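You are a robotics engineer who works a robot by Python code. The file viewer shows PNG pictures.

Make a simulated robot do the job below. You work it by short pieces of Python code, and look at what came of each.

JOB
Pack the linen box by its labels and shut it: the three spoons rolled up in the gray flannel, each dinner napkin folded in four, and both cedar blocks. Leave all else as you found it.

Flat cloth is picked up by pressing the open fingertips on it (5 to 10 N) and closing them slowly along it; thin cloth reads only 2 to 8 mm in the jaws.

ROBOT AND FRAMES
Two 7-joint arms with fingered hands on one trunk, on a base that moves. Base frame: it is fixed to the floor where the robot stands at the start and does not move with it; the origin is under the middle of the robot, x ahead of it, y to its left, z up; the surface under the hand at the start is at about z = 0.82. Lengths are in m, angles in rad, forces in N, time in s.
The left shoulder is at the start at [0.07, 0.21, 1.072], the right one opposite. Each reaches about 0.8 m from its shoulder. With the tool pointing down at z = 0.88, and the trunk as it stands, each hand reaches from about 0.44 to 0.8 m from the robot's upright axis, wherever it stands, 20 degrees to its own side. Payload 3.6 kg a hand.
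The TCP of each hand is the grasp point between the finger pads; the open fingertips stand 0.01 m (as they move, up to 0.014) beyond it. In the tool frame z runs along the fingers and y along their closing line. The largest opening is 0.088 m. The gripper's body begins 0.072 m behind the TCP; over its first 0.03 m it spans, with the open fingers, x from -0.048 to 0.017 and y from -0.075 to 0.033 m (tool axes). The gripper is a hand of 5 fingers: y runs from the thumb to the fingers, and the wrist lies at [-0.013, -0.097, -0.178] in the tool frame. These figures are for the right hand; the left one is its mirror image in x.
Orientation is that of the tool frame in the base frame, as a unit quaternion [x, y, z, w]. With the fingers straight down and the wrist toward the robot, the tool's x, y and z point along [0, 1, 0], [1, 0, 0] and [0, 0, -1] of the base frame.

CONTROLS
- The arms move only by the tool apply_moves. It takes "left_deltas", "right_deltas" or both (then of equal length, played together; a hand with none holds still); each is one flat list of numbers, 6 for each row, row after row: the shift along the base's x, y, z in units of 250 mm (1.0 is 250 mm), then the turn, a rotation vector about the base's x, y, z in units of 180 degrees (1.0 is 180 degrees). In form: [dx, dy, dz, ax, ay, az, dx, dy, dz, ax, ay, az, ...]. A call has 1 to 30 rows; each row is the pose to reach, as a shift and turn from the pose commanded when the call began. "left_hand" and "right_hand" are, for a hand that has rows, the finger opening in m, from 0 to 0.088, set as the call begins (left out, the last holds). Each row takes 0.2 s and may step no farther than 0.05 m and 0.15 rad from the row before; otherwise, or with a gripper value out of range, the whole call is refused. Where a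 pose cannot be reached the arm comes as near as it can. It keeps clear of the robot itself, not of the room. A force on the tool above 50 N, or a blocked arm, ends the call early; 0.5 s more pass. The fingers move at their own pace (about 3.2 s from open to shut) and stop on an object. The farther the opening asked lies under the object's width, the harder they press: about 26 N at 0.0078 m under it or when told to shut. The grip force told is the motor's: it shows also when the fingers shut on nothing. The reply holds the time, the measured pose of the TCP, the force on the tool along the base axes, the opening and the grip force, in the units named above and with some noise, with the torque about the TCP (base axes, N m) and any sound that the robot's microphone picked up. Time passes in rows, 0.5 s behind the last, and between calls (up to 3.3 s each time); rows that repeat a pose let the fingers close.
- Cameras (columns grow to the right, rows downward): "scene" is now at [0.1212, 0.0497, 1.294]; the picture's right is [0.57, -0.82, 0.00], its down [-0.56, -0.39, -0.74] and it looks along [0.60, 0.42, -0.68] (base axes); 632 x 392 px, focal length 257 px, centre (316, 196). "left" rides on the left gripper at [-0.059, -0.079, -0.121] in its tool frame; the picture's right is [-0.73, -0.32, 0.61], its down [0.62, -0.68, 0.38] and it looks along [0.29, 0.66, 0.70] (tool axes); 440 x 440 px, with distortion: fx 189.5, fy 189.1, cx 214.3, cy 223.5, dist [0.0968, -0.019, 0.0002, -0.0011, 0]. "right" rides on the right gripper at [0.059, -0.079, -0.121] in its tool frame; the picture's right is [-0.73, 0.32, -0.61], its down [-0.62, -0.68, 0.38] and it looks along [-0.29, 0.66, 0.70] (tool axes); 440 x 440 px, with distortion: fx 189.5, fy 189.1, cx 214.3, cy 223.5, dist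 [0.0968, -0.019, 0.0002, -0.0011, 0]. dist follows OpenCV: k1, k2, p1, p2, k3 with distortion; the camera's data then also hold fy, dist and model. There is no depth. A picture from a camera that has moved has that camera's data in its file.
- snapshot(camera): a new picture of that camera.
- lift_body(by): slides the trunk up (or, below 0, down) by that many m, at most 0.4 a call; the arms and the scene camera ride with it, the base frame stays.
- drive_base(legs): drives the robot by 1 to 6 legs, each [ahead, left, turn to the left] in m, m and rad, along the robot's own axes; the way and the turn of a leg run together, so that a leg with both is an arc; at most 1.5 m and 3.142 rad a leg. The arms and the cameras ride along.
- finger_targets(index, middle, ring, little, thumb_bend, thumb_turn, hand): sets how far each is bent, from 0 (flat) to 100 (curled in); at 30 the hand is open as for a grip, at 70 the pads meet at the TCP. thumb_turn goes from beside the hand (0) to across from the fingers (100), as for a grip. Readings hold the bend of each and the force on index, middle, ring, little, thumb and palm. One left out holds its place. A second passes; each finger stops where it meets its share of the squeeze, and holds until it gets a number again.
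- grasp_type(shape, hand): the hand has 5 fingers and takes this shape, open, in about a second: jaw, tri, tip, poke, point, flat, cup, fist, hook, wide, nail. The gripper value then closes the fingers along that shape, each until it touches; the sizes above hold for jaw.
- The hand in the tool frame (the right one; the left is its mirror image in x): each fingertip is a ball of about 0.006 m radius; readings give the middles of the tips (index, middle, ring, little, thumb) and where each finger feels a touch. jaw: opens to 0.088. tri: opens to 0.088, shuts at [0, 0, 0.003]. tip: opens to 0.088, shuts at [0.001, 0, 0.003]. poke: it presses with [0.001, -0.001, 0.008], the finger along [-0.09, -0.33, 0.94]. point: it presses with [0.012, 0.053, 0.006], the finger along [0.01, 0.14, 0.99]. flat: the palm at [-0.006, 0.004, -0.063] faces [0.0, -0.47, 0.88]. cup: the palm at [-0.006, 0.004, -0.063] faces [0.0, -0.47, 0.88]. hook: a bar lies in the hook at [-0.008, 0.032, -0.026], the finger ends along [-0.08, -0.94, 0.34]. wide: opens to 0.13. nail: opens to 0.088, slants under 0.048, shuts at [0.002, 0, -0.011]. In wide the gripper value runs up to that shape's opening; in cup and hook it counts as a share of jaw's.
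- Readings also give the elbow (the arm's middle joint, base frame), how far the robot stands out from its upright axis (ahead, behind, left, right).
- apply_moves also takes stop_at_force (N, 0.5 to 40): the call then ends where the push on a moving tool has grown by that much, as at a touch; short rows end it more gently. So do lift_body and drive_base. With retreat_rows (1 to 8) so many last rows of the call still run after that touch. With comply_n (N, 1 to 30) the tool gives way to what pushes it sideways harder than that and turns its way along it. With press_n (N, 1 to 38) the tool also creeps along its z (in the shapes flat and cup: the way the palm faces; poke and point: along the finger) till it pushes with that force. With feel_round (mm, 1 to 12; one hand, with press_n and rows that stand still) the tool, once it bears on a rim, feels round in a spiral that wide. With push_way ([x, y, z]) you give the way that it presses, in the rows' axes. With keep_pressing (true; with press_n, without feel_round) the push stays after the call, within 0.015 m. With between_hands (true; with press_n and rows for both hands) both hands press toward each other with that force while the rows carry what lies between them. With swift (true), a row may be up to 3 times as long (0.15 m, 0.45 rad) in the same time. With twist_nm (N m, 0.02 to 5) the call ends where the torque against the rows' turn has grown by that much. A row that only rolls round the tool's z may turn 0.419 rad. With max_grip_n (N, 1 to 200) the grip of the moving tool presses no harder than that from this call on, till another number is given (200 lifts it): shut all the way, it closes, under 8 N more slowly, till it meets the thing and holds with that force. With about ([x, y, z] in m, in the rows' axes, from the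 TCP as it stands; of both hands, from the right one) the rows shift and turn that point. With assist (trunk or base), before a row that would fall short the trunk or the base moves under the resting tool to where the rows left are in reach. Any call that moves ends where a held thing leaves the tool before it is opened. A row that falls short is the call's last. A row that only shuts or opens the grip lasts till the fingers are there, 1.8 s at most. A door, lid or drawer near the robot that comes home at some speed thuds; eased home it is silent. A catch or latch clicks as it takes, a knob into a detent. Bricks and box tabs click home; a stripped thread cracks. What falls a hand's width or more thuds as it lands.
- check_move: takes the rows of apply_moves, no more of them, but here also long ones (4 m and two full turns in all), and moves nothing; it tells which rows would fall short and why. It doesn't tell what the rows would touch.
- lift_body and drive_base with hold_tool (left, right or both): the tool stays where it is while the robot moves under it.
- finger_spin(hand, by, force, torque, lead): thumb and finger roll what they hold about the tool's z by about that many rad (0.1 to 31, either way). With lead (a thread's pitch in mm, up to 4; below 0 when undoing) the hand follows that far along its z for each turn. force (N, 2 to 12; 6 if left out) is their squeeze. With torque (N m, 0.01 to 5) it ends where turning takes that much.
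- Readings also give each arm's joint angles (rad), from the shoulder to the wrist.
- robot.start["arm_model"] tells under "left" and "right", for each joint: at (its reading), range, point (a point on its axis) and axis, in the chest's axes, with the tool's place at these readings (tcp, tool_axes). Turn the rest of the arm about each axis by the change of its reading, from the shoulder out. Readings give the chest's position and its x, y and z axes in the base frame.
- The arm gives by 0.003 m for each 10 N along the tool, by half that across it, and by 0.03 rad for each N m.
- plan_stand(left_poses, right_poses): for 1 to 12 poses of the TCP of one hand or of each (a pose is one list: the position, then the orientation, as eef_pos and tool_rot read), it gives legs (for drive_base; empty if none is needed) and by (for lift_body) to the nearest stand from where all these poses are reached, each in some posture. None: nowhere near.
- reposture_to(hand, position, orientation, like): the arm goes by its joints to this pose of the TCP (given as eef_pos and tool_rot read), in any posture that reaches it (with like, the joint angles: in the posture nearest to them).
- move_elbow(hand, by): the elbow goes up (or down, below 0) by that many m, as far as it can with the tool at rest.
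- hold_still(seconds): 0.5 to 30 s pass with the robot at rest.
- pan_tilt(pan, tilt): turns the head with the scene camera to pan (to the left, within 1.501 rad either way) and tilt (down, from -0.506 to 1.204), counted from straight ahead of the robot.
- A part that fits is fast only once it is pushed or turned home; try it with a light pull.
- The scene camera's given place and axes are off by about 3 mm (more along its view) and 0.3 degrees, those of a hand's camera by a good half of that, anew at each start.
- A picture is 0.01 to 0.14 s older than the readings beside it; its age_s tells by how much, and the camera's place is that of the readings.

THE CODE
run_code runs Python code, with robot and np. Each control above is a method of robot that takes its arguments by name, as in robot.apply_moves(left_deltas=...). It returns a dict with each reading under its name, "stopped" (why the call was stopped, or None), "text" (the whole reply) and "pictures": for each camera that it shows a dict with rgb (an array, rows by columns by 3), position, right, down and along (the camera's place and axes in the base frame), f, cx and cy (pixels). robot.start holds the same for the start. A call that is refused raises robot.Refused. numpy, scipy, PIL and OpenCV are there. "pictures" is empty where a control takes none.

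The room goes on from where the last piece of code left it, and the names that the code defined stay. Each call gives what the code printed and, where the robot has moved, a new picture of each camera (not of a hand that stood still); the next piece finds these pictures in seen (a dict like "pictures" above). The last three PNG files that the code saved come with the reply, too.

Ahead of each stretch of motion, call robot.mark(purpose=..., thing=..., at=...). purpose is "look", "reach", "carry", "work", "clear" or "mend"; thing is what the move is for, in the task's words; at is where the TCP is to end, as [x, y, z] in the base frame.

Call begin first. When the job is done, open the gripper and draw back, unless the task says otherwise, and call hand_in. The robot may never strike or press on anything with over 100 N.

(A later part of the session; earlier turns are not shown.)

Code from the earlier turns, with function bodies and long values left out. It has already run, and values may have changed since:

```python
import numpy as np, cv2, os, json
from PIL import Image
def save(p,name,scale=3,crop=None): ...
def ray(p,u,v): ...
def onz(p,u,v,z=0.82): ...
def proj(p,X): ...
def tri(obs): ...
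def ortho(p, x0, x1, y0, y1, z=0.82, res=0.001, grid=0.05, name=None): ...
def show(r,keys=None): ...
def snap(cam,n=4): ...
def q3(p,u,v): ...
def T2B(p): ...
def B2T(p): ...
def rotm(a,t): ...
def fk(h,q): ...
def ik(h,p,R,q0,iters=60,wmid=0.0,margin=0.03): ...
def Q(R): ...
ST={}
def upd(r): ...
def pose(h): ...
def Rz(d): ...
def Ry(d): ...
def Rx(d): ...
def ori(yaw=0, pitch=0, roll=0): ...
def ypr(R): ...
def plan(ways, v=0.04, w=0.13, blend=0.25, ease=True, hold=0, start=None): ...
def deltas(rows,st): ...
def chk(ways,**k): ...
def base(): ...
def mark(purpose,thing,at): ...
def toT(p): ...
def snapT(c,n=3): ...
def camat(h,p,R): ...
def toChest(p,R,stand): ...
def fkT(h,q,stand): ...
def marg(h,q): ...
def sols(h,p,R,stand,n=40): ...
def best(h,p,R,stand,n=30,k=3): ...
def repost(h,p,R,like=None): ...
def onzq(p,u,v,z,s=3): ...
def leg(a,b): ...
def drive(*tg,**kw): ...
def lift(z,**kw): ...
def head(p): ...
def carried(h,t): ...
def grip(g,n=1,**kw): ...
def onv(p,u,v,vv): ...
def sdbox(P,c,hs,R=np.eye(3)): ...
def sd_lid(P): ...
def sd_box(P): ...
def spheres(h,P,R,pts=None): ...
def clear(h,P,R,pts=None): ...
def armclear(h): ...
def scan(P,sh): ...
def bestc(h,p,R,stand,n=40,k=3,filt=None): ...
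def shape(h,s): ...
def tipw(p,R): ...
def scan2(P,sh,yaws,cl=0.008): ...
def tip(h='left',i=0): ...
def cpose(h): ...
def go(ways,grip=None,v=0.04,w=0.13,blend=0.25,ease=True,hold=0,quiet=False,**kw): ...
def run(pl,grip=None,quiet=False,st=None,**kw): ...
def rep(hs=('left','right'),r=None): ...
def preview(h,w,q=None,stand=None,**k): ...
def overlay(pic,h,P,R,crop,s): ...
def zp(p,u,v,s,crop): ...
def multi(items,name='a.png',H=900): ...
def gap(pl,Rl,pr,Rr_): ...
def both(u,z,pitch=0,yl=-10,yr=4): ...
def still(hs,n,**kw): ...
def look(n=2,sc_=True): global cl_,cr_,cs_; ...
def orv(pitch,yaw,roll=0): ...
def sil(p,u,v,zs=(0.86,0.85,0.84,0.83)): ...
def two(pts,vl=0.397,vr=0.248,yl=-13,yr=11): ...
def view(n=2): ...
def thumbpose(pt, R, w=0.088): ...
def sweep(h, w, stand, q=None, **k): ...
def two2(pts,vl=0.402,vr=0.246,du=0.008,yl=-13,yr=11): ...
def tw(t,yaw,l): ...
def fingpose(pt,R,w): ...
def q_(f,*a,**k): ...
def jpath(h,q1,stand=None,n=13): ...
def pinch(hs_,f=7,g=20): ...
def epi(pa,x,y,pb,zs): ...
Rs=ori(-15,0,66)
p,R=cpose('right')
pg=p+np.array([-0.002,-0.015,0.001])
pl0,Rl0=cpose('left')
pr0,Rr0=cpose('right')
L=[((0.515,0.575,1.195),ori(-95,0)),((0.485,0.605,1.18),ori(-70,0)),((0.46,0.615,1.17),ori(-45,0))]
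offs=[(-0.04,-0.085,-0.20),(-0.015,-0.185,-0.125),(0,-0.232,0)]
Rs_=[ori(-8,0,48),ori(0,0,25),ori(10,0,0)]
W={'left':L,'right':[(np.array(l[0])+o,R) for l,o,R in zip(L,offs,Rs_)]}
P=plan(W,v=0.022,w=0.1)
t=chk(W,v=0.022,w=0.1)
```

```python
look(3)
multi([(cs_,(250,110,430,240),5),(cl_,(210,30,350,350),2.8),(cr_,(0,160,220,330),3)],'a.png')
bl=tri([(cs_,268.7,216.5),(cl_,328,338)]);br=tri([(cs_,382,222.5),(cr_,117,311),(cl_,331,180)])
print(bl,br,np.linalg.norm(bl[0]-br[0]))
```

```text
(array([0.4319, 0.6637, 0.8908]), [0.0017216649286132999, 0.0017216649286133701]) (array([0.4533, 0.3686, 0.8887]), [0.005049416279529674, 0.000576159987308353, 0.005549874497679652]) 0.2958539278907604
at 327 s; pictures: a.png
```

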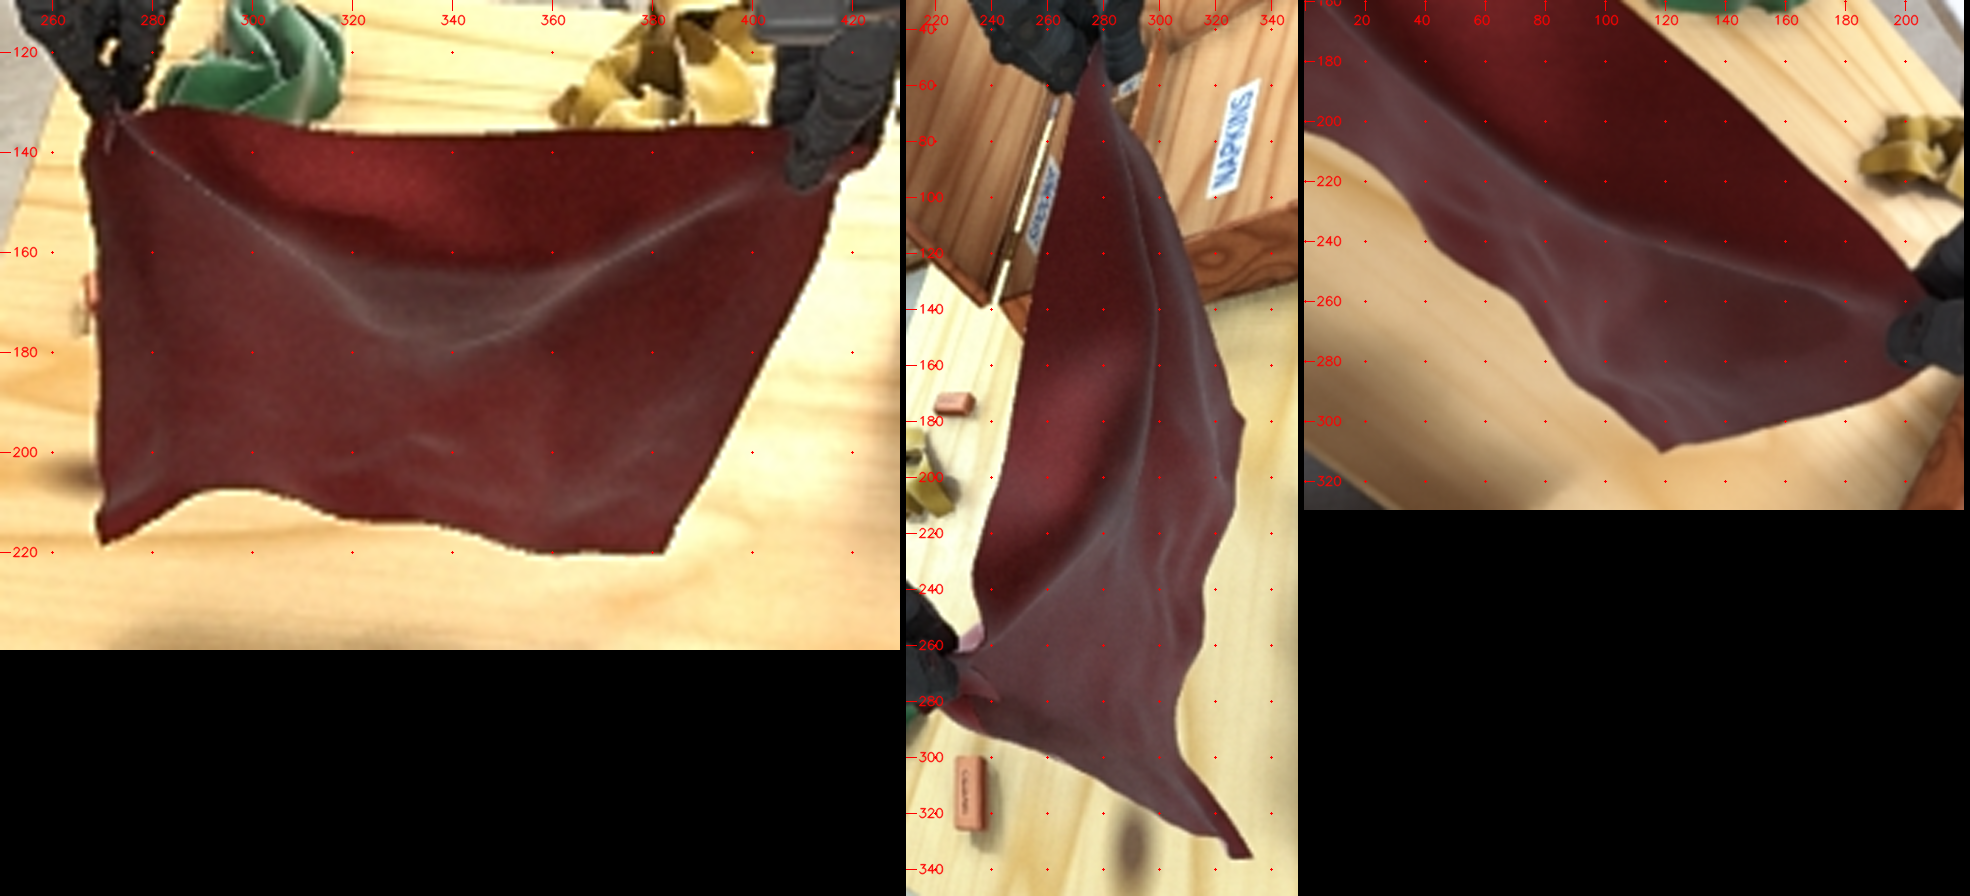

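```python
def hang2(pts,vl,vr,yl=-45,yr=10):
    return {'left':[((x[0],vl,x[1]),orv(x[2],yl)) for x in pts],'right':[((x[0],vr,x[1]),orv(x[2],yr)) for x in pts]}
W=hang2([(0.462,1.122,0),(0.515,1.083,0),(0.665,0.953,0)],0.59,0.346)
t=chk(W,v=0.015)
if 'every row' in t:
    mark('work','red dinner napkin',(0.665,0.346,0.953))
    r=go(W,v=[0.014,0.016,0.016])
    look(3)
    a=ortho(cs_,0.42,0.72,0.28,0.68,z=0.822,res=0.0006,grid=0.02);b=ortho(cl_,0.42,0.72,0.28,0.68,z=0.822,res=0.0006,grid=0.02);c=ortho(cr_,0.42,0.72,0.28,0.68,z=0.822,res=0.0006,grid=0.02)
    Image.fromarray(np.hstack([a,b,c])).save('a.png')
```

```text
every row is in reach
left fingertips at the last pose, as now bent (base frame): [[0.595, 0.658, 0.95], [0.604, 0.666, 0.948], [0.608, 0.68, 0.952], [0.616, 0.689, 0.964], [0.591, 0.669, 0.95]]
right fingertips at the last pose, as now bent (base frame): [[0.625, 0.422, 0.949], [0.624, 0.412, 0.948], [0.627, 0.397, 0.953], [0.632, 0.384, 0.963], [0.613, 0.415, 0.949]]
t 331.7 stopped None 
left [0.665  0.5889 0.9525] ypr [-44.9  -0.3  -0.1] F [-0.  -0.9  0.5] w 0.0 gf 12.6 ff [0.0, 0.0, 0.0, 0.0, 0.1, 0.1] q [1.44, 0.39, -1.9, 1.0, 1.88, -0.55, -0.31] el [0.36 0.8  1.23]
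right [0.6649 0.3462 0.9522] ypr [10.1 -0.1  0.1] F [-0.3  1.  -0.4] w 0.0 gf 11.8 ff [0.0, 0.1, 0.1, 0.0, 0.1, 0.0] q [1.43, 0.52, -1.85, 1.24, 1.05, -0.69, 0.87] el [0.35 0.16 1.23]
at 332 s; pictures: scene, right, left
```

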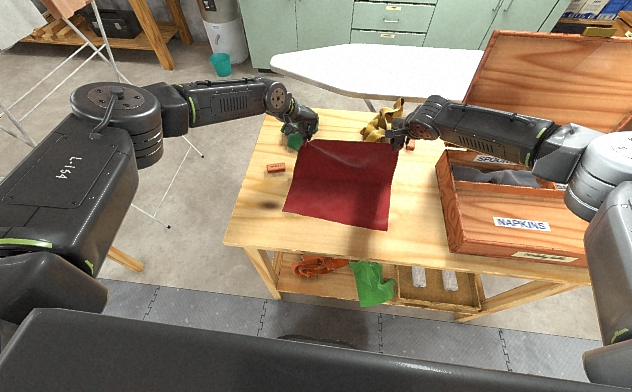

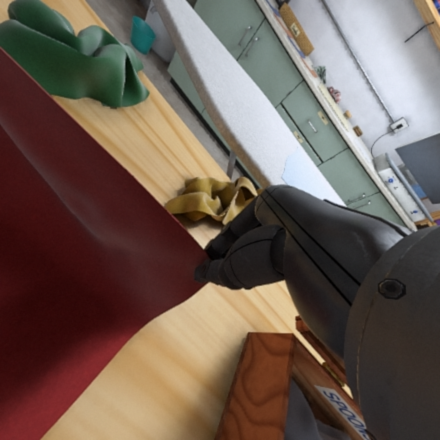

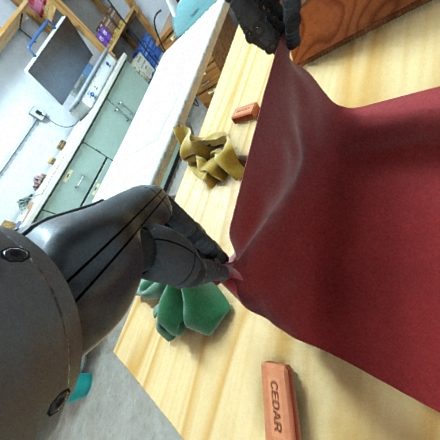

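View /workdir/runs/start0/a.png

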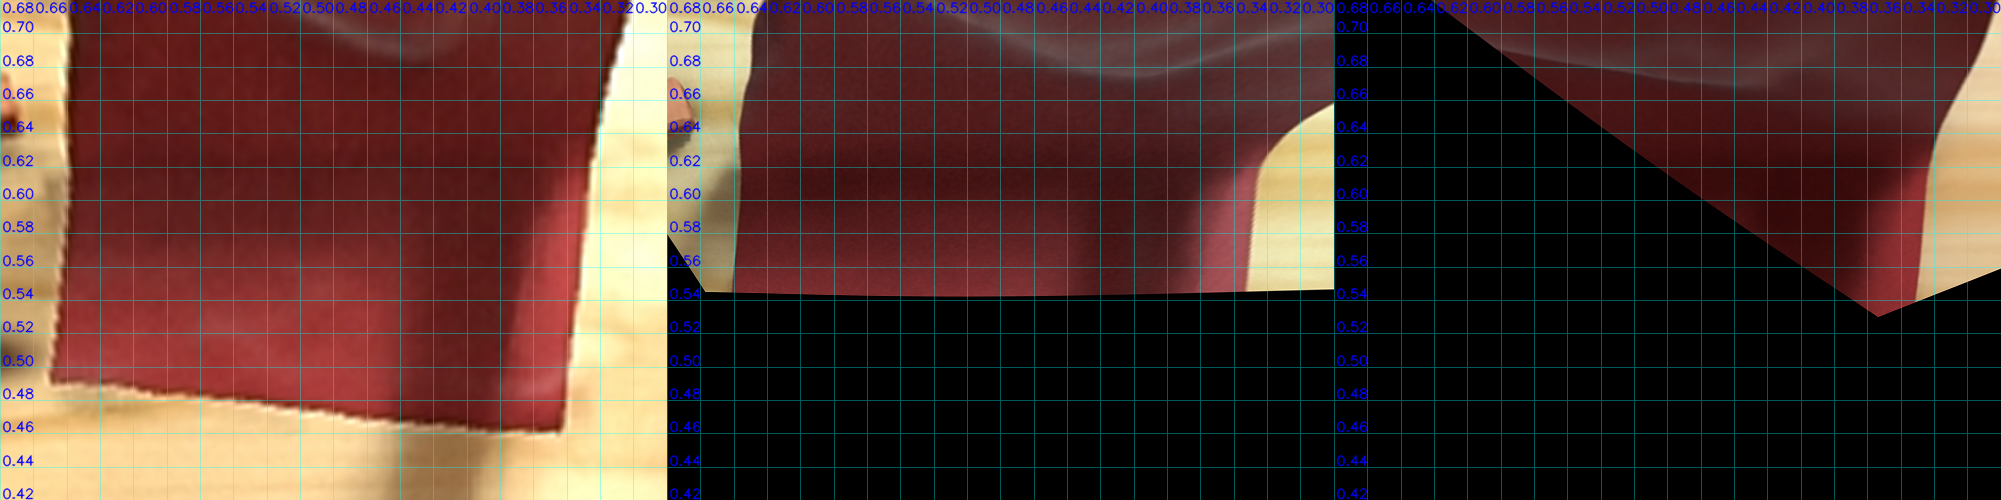

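```python
pl0,_=cpose('left');pr0,_=cpose('right')
tl=np.array([0.522,0.605,0.839]);tr=np.array([0.476,0.361,0.840])
def arc(p0,p1,fs): return [np.r_[p0[:2]+(p1[:2]-p0[:2])*f,p1[2]+(p0[2]-p1[2])*g] for f,g in fs]
fs=[(0.35,0.92),(0.72,0.55),(0.94,0.16),(1,0)]
W={'left':[(p,ori(-45-6*f[0],0)) for p,f in zip(arc(pl0,tl,fs),fs)],'right':[(p,orv(-20*f[0],10-4*f[0])) for p,f in zip(arc(pr0,tr,fs),fs)]}
t=chk(W,v=0.015)
if 'every row' in t:
    mark('work','red dinner napkin',tr)
    r=go(W,v=[0.016,0.016,0.014,0.008])
    look(3)
    a=ortho(cs_,0.42,0.70,0.28,0.70,z=0.824,res=0.0006,grid=0.02);b=ortho(cl_,0.42,0.70,0.28,0.70,z=0.824,res=0.0006,grid=0.02);c=ortho(cr_,0.42,0.70,0.28,0.70,z=0.824,res=0.0006,grid=0.02)
    Image.fromarray(np.hstack([a,b,c])).save('a.png')
```

```text
every row is in reach
left fingertips at the last pose, as now bent (base frame): [[0.45, 0.658, 0.836], [0.46, 0.665, 0.834], [0.466, 0.678, 0.838], [0.475, 0.686, 0.85], [0.448, 0.669, 0.836]]
right fingertips at the last pose, as now bent (base frame): [[0.437, 0.415, 0.838], [0.436, 0.406, 0.837], [0.436, 0.39, 0.841], [0.436, 0.377, 0.851], [0.425, 0.41, 0.834]]
t 336.0 stopped None 
left [0.5218 0.6047 0.8389] ypr [-50.7   0.3   0.2] F [ 0.1 -3.8  0.7] w 0.0 gf 11.9 ff [0.1, 0.1, 0.0, 0.1, 0.0, 0.1] q [1.31, 0.61, -2.08, 1.5, 1.06, -0.28, 0.39] el [0.32 0.86 1.2 ]
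right [0.4747 0.3619 0.8407] ypr [  5.4 -19.7  -2. ] F [1.6 3.  0.6] w 0.0 gf 11.8 ff [0.1, 0.0, 0.0, 0.2, 0.1, 0.0] q [0.93, 0.74, -1.88, 1.87, -0.31, -1.12, 1.84] el [0.26 0.1  1.13]
at 336 s; pictures: scene, right, left
```

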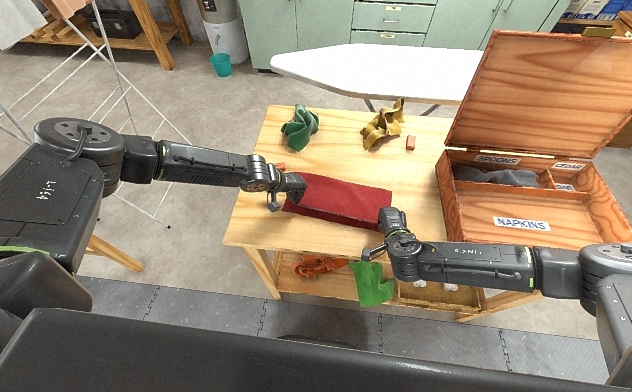

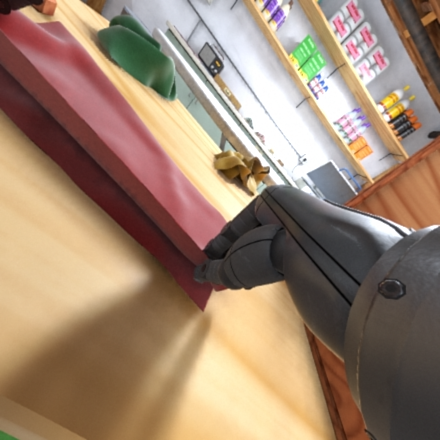

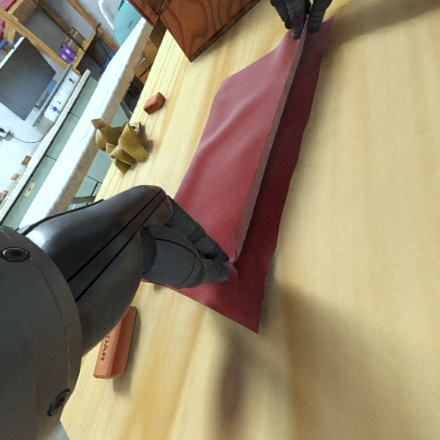

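```python
multi([(cl_,(130,0,360,350),3),(cr_,(0,0,260,330),3)],'b.png')
a=ortho(cs_,0.42,0.70,0.28,0.70,z=0.824,res=0.0006,grid=0.02);b=ortho(cl_,0.42,0.70,0.28,0.70,z=0.824,res=0.0006,grid=0.02)
Image.fromarray(np.hstack([a,b])).save('a.png')
```

```text
at 336 s; pictures: b.png, a.png
```

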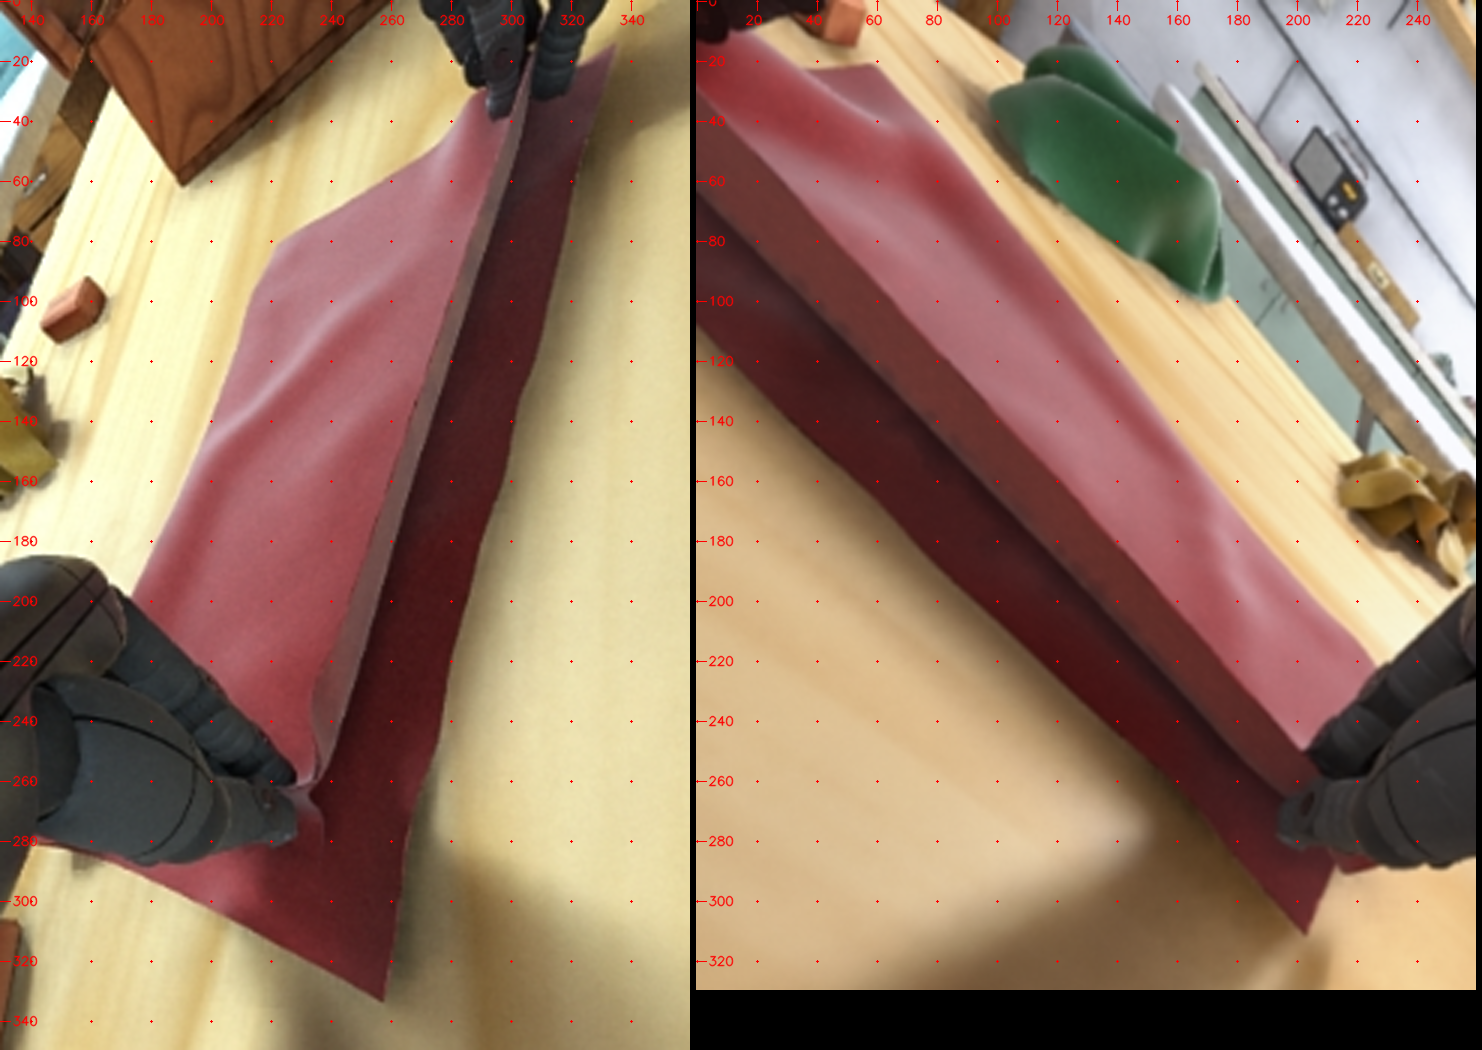

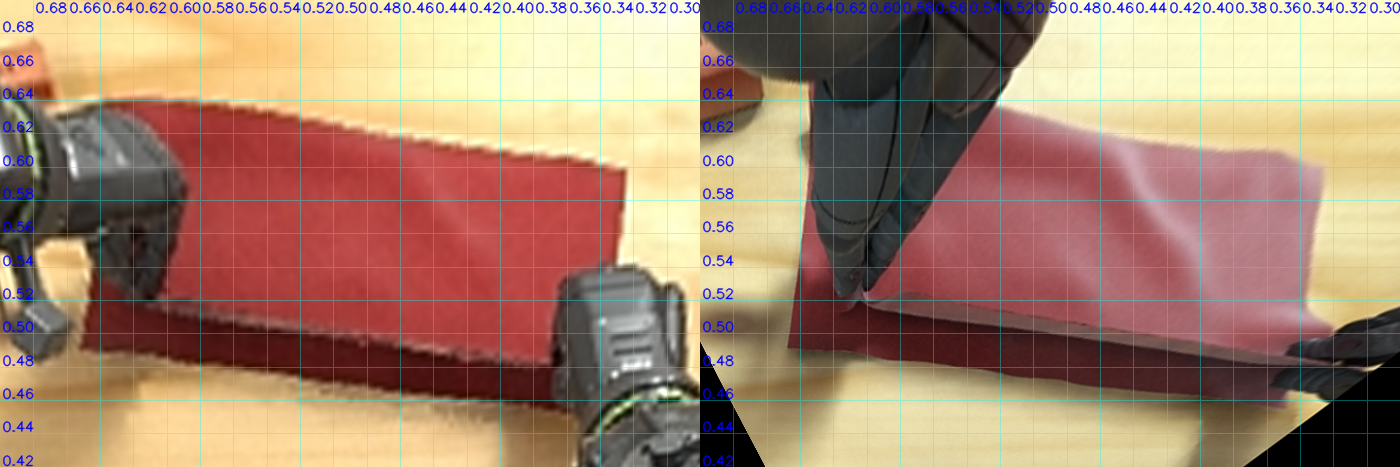

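```python
pl0,Rl0=cpose('left');pr0,Rr0=cpose('right')
W={'left':[(pl0+[-0.006,0.003,-0.002],Rl0),(pl0+[-0.04,0.028,-0.003],Rl0),(pl0+[-0.05,0.045,0.03],Rl0),((0.47,0.70,0.92),ori(-55,0))],
   'right':[(pr0+[-0.006,0,-0.001],orv(-12,6)),(pr0+[-0.04,0.0,-0.003],orv(-4,6)),(pr0+[-0.04,0.0,0.03],ori(15,0)),((0.47,0.38,0.91),ori(45,0))]}
t=chk(W,v=0.015)
if 'every row' in t:
    mark('clear','red dinner napkin',(0.47,0.38,0.91))
    r=go(W,grip={'left':0.03,'right':0.03},v=[0.0025,0.009,0.018,0.025],w=[0.05,0.06,0.1,0.13],blend=0.15)
    look(3)
    a=ortho(cs_,0.42,0.70,0.28,0.70,z=0.824,res=0.0006,grid=0.02);b=ortho(cl_,0.42,0.70,0.28,0.70,z=0.824,res=0.0006,grid=0.02);c=ortho(cr_,0.42,0.70,0.28,0.70,z=0.824,res=0.0006,grid=0.02)
    Image.fromarray(np.hstack([a,b,c])).save('a.png')
```

```text
every row is in reach
left fingertips at the last pose, as now bent (base frame): [[0.388, 0.747, 0.917], [0.398, 0.753, 0.915], [0.405, 0.766, 0.919], [0.414, 0.773, 0.931], [0.386, 0.758, 0.917]]
right fingertips at the last pose, as now bent (base frame): [[0.426, 0.434, 0.906], [0.432, 0.426, 0.905], [0.443, 0.415, 0.91], [0.454, 0.407, 0.92], [0.421, 0.422, 0.906]]
t 339.4 stopped None 
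left [0.47   0.7007 0.9198] ypr [-54.9  -0.3   0. ] F [-0.  -0.3  0.1] w 0.0291 gf 0.0 ff [0.0, 0.1, 0.1, 0.0, 0.0, 0.1] q [1.54, 1.03, -2.15, 1.86, 1.45, -0.34, -0.14] el [0.25 0.96 1.26]
right [0.4701 0.3803 0.9102] ypr [45.1 -0.1 -0.2] F [ 0.1 -0.  -0.2] w 0.0288 gf 0.0 ff [0.1, 0.0, 0.0, 0.0, 0.0, 0.1] q [1.51, 0.79, -2.17, 1.92, 0.66, -0.47, 0.93] el [0.3  0.09 1.25]
at 339 s; pictures: scene, right, left
```

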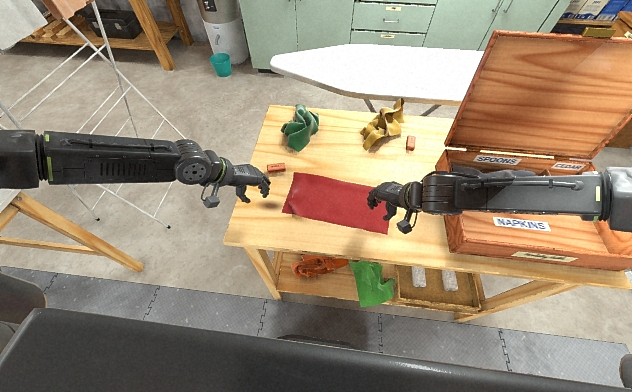

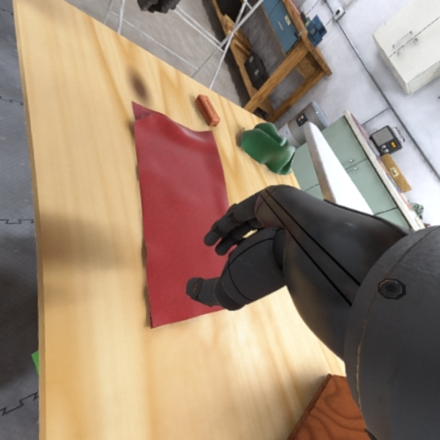

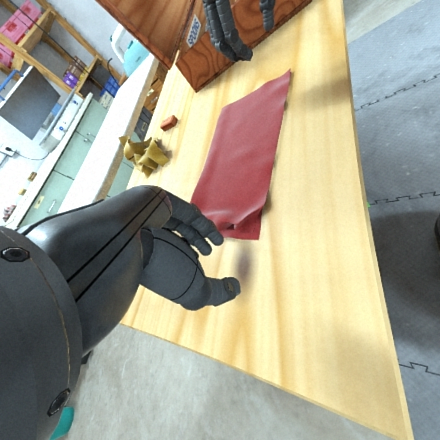

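```python
multi([(cl_,(180,170,300,260),7),(cr_,(110,80,250,180),7)],'b.png')
Image.fromarray(np.hstack([a,b,c])).save('a.png')
```

```text
at 339 s; pictures: b.png
```

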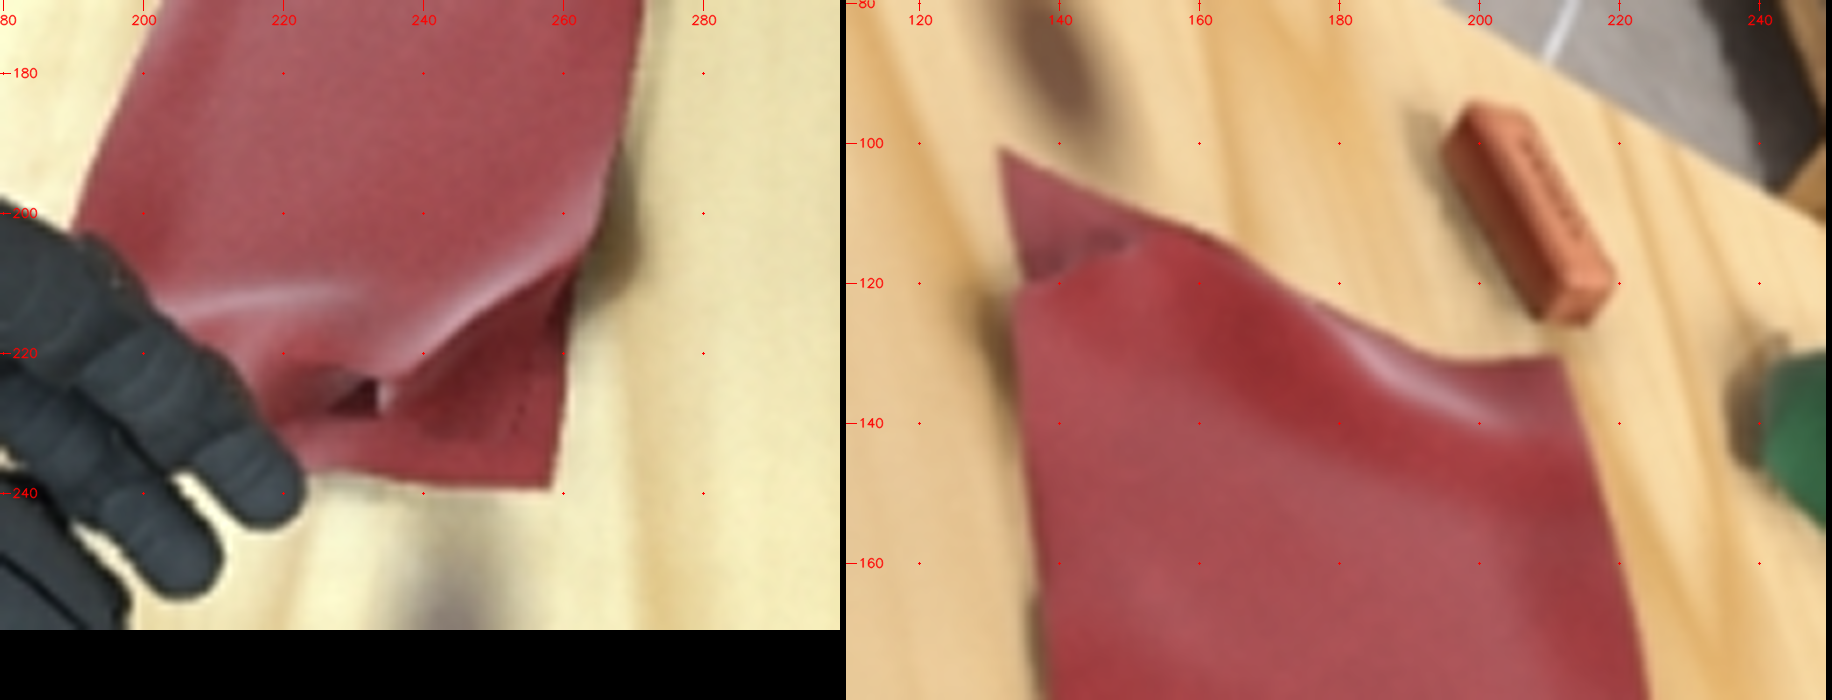

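View /workdir/runs/start0/a.png

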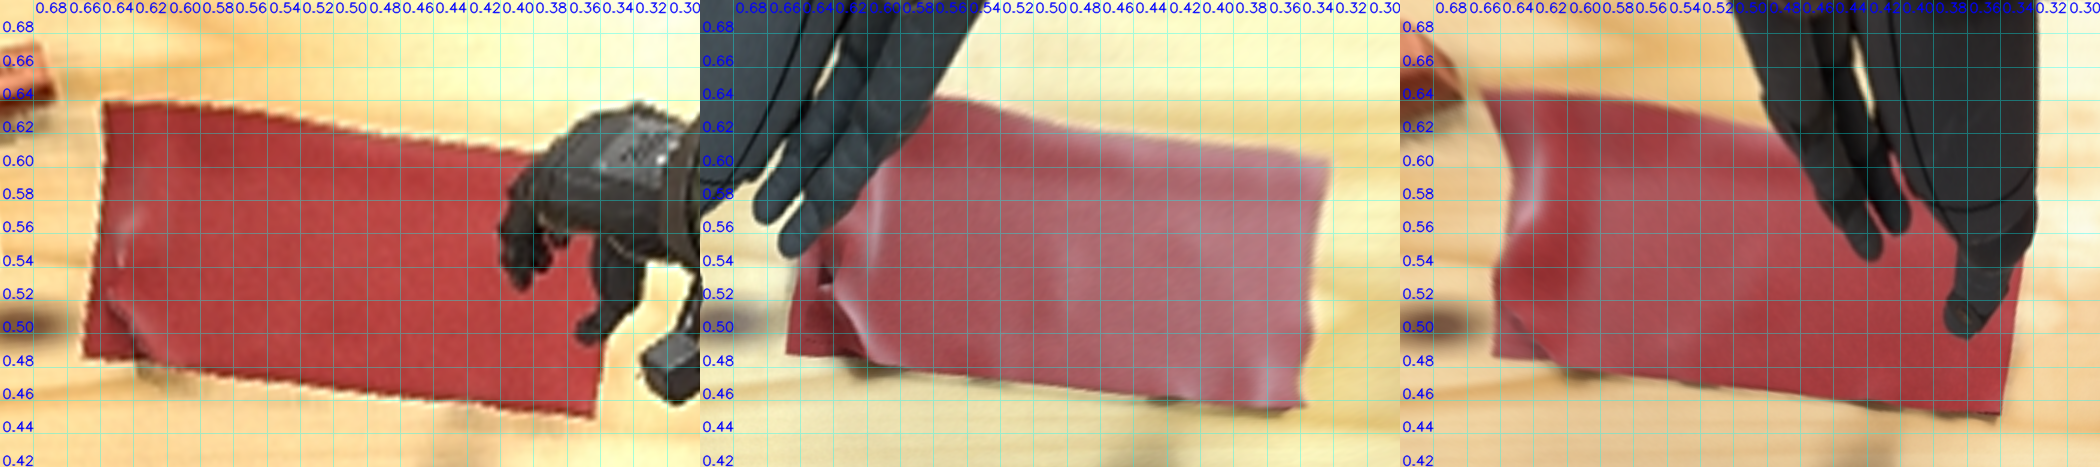

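```python
pc=np.array([0.543,0.4875,0.834]);Rc=ori(83,0)
W={'right':[(pc+[-0.012,-0.02,0.045],ori(76,0)),(pc+[0,0,0.018],Rc),(pc,Rc)]}
t=chk(W,v=0.02)
if 'every row' in t:
    mark('reach','middle of the red dinner napkin',pc)
    r=go(W,grip={'right':0.036},v=[0.03,0.016,0.009],blend=0.15)
    mark('work','middle of the red dinner napkin',pc)
    r=pinch('right',g=14);print(ST['right_fingertips'])
    look(2);multi([(cl_,(140,60,340,260),4.5),(cr_,(60,100,340,380),3.2)],'a.png')
```

```text
every row is in reach
right fingertips at the last pose, as now bent (base frame): [[0.479, 0.566, 0.831], [0.493, 0.566, 0.831], [0.507, 0.566, 0.834], [0.52, 0.568, 0.844], [0.484, 0.523, 0.831]]
t 343.9 stopped None 
right [0.5428 0.4871 0.8335] ypr [83.2 -0.1  0.3] F [ 0.1  0.6 -0.2] w 0.0342 gf 0.0 ff [0.0, 0.1, 0.0, 0.0, 0.0, 0.1] q [0.95, 0.29, -1.37, 0.99, 1.64, -0.84, -1.03] el [0.32 0.23 1.11]
t 344.9 stopped None 
right [0.5426 0.4874 0.8307] ypr [83.2 -0.1  0.2] F [-0.7 -1.  10. ] w 0.0349 gf 0.0 ff [0.0, 0.1, 0.0, 0.0, 0.0, 0.0] q [0.95, 0.28, -1.37, 0.96, 1.64, -0.84, -1.05] el [0.32 0.23 1.11]
t 347.8 stopped None 
right [0.5436 0.487  0.8314] ypr [83.2 -0.1  0.1] F [ 0.8 -1.4  7. ] w 0.0 gf 14.0 ff [0.0, 0.0, 0.0, 0.0, 0.0, 0.0] q [0.95, 0.28, -1.37, 0.97, 1.64, -0.84, -1.04] el [0.32 0.23 1.11]
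[[0.0049, 0.0022, 0.0031], [-0.0103, 0.0, 0.0038], [-0.0221, -0.0011, -0.0002], [-0.0366, -0.0001, -0.011], [-0.0012, -0.0076, 0.0026]]
at 348 s; pictures: scene, right, a.png
```

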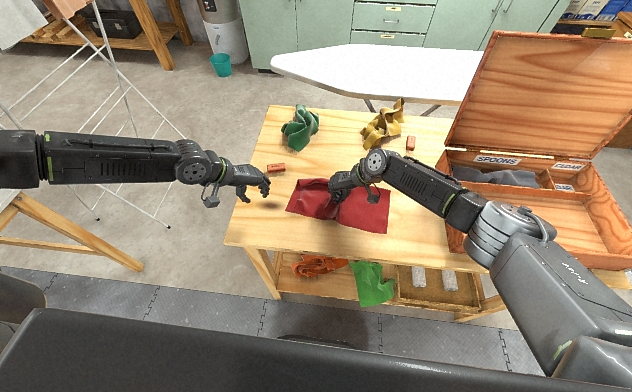

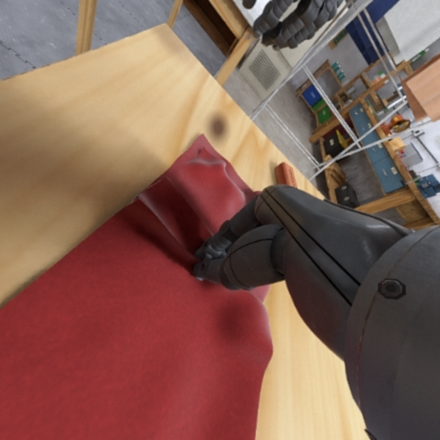

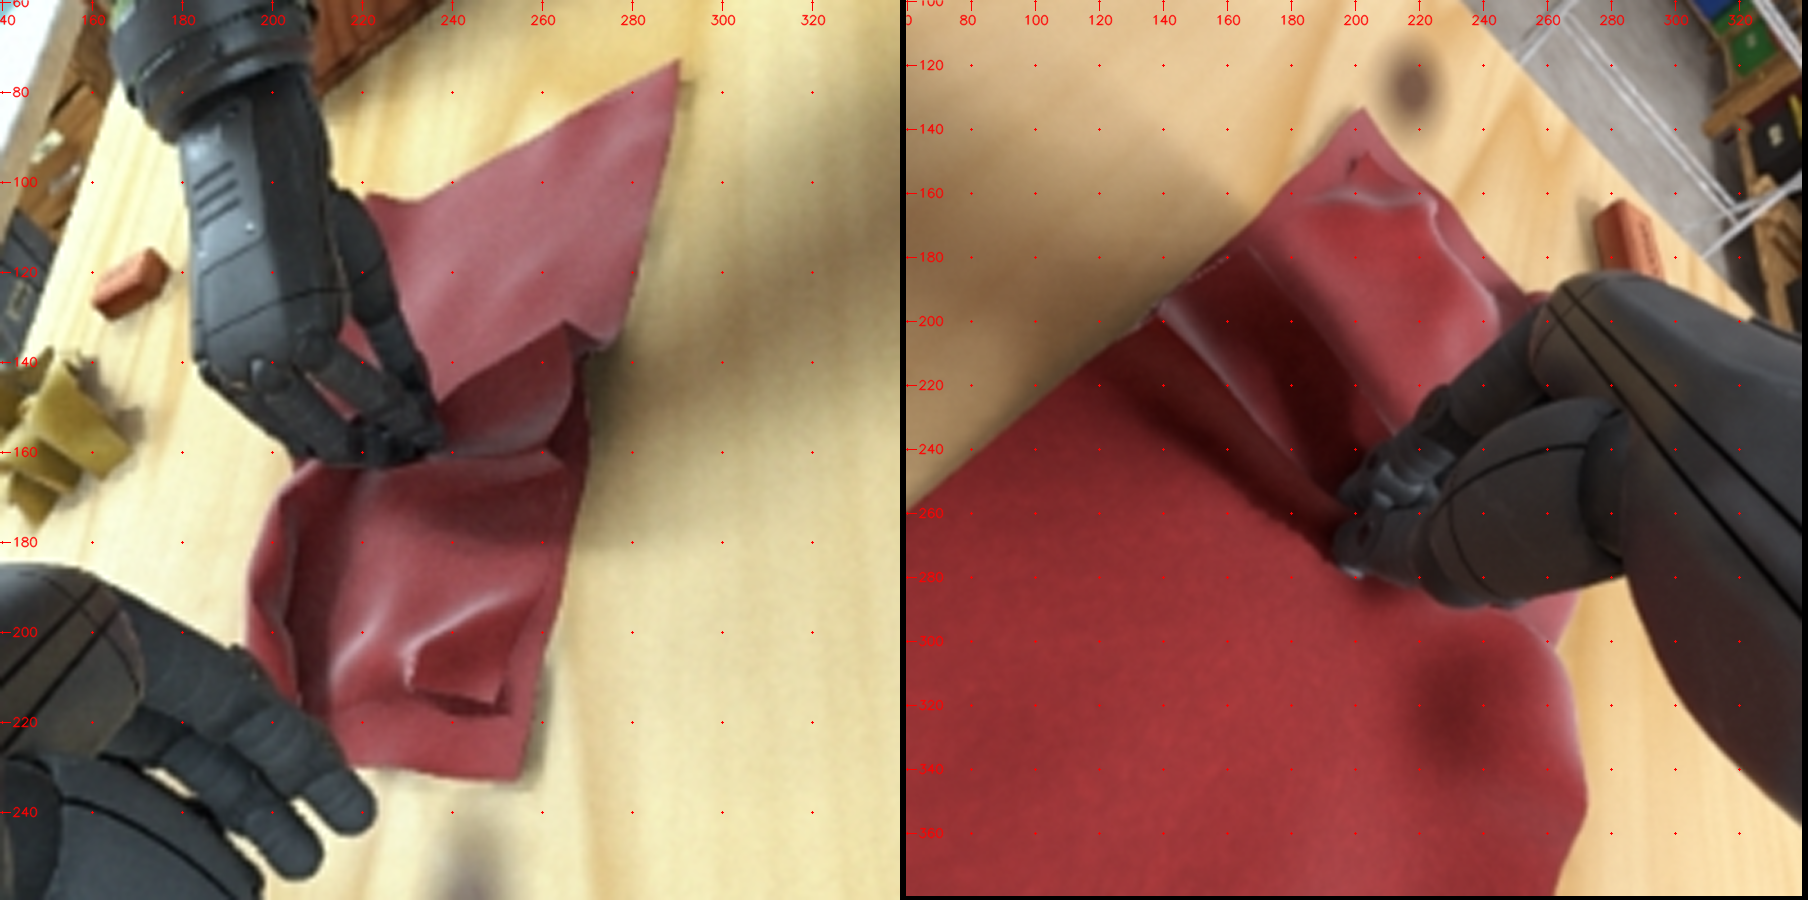

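```python
look(4)
a=ortho(cs_,0.42,0.70,0.28,0.70,z=0.824,res=0.0006,grid=0.02);b=ortho(cl_,0.42,0.70,0.28,0.70,z=0.824,res=0.0006,grid=0.02);c=ortho(cr_,0.42,0.70,0.28,0.70,z=0.824,res=0.0006,grid=0.02)
Image.fromarray(np.hstack([a,b])).save('a.png')
multi([(cl_,(230,110,300,190),10),(cr_,(110,160,210,240),10)],'b.png');save(cs_,'c.png',10,(280,170,400,240))
```

```text
at 348 s; pictures: a.png, b.png, c.png
```

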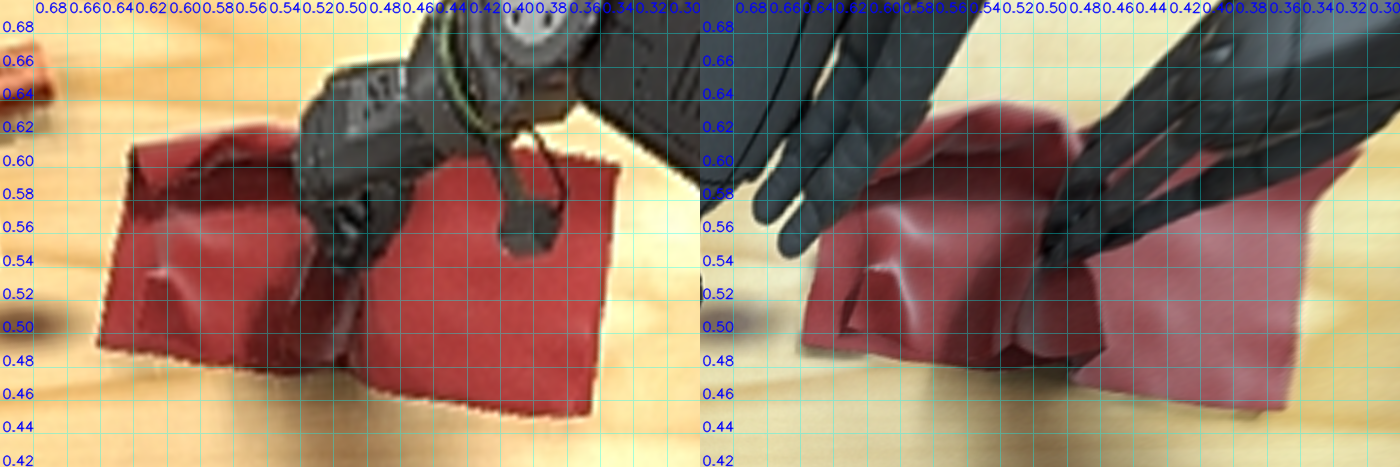

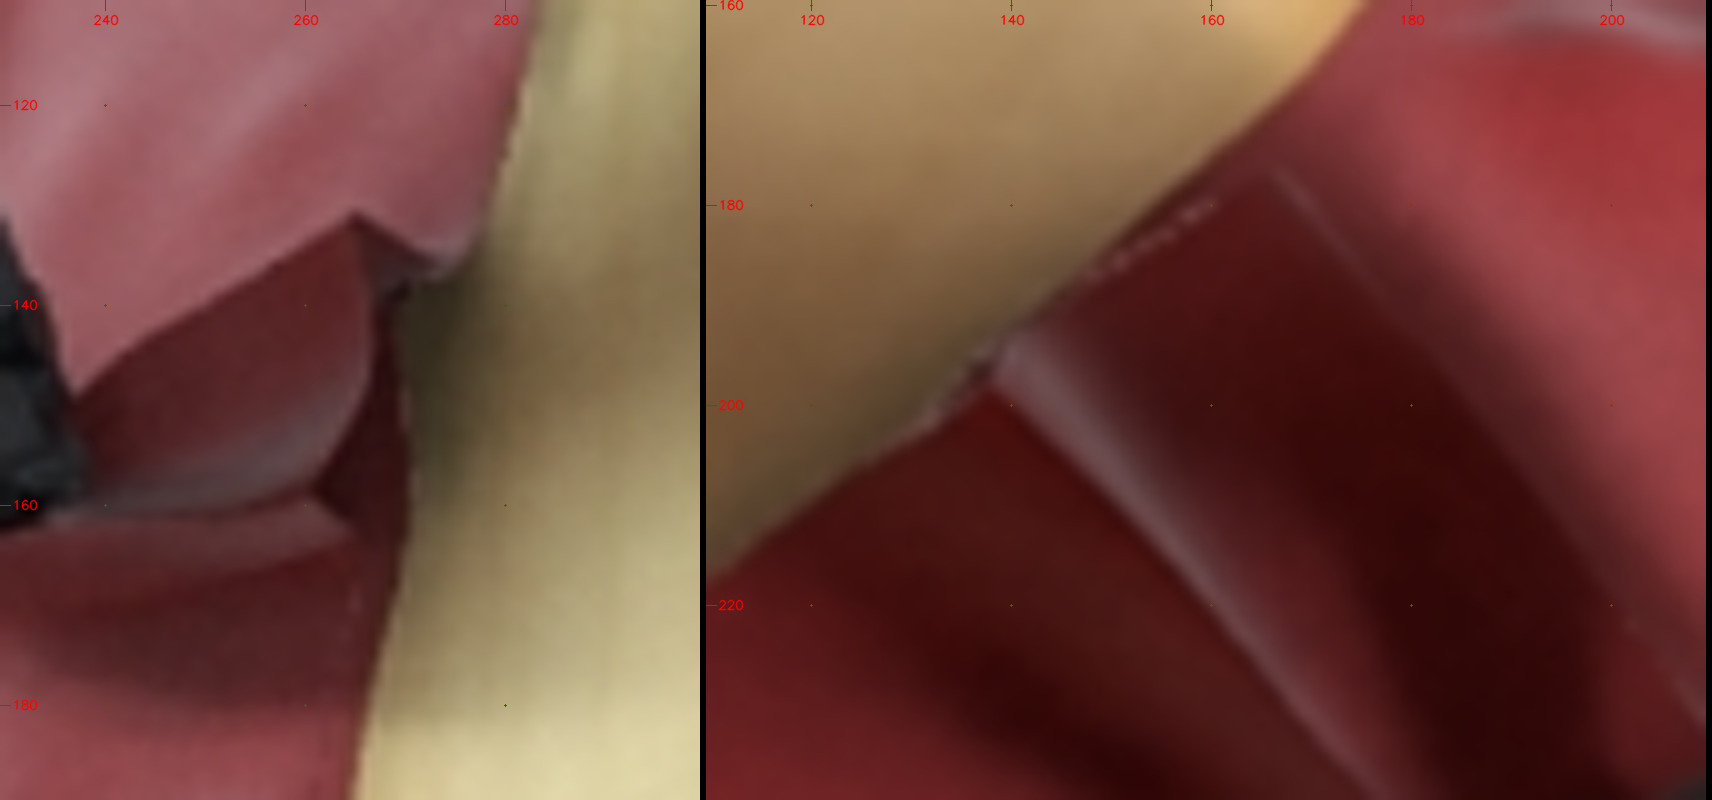

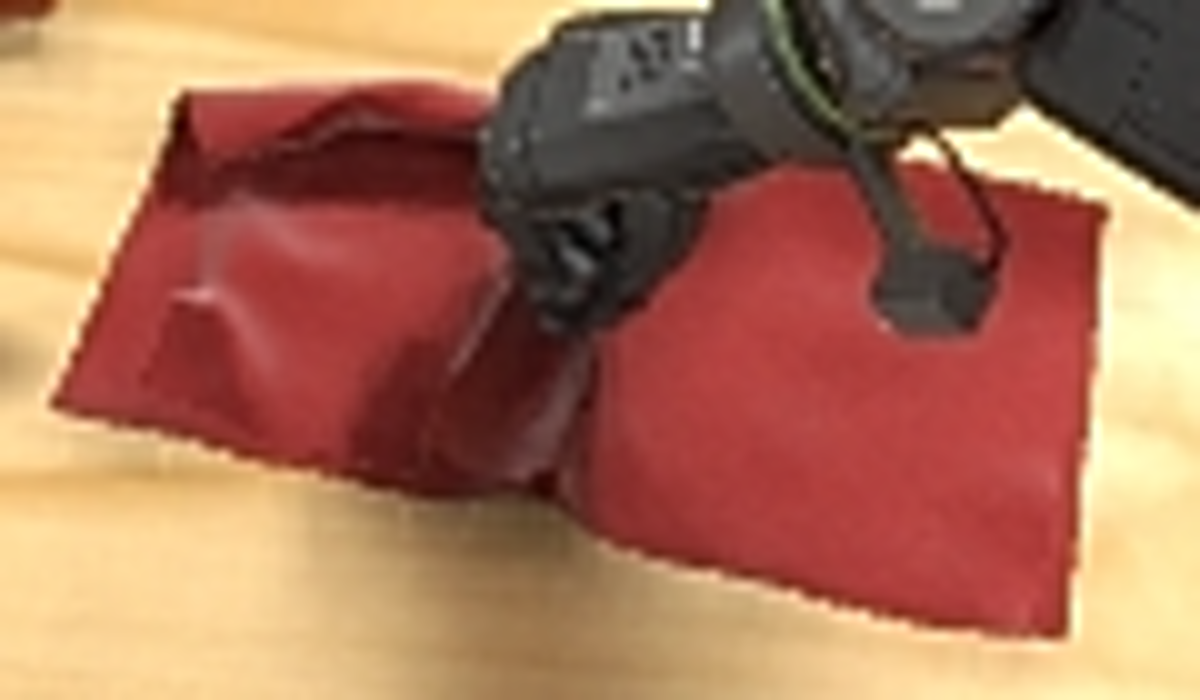

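```python
p,R=cpose('right')
mark('carry','red dinner napkin',p+[0,0,0.035])
r=go({'right':[(p+[0,0,0.035],R)]},v=0.008)
look(3)
multi([(cl_,(160,70,310,250),5),(cs_,(280,150,400,240),8)],'b.png')
```

```text
t 349.4 stopped None 
right [0.5428 0.4869 0.8627] ypr [83.2  0.   0.2] F [ 0.2  0.1 -0.6] w 0.0 gf 13.9 ff [0.0, 0.0, 0.0, 0.0, 0.0, 0.1] q [0.99, 0.34, -1.37, 1.1, 1.6, -0.87, -0.93] el [0.32 0.21 1.12]
at 349 s; pictures: scene, right, b.png
```

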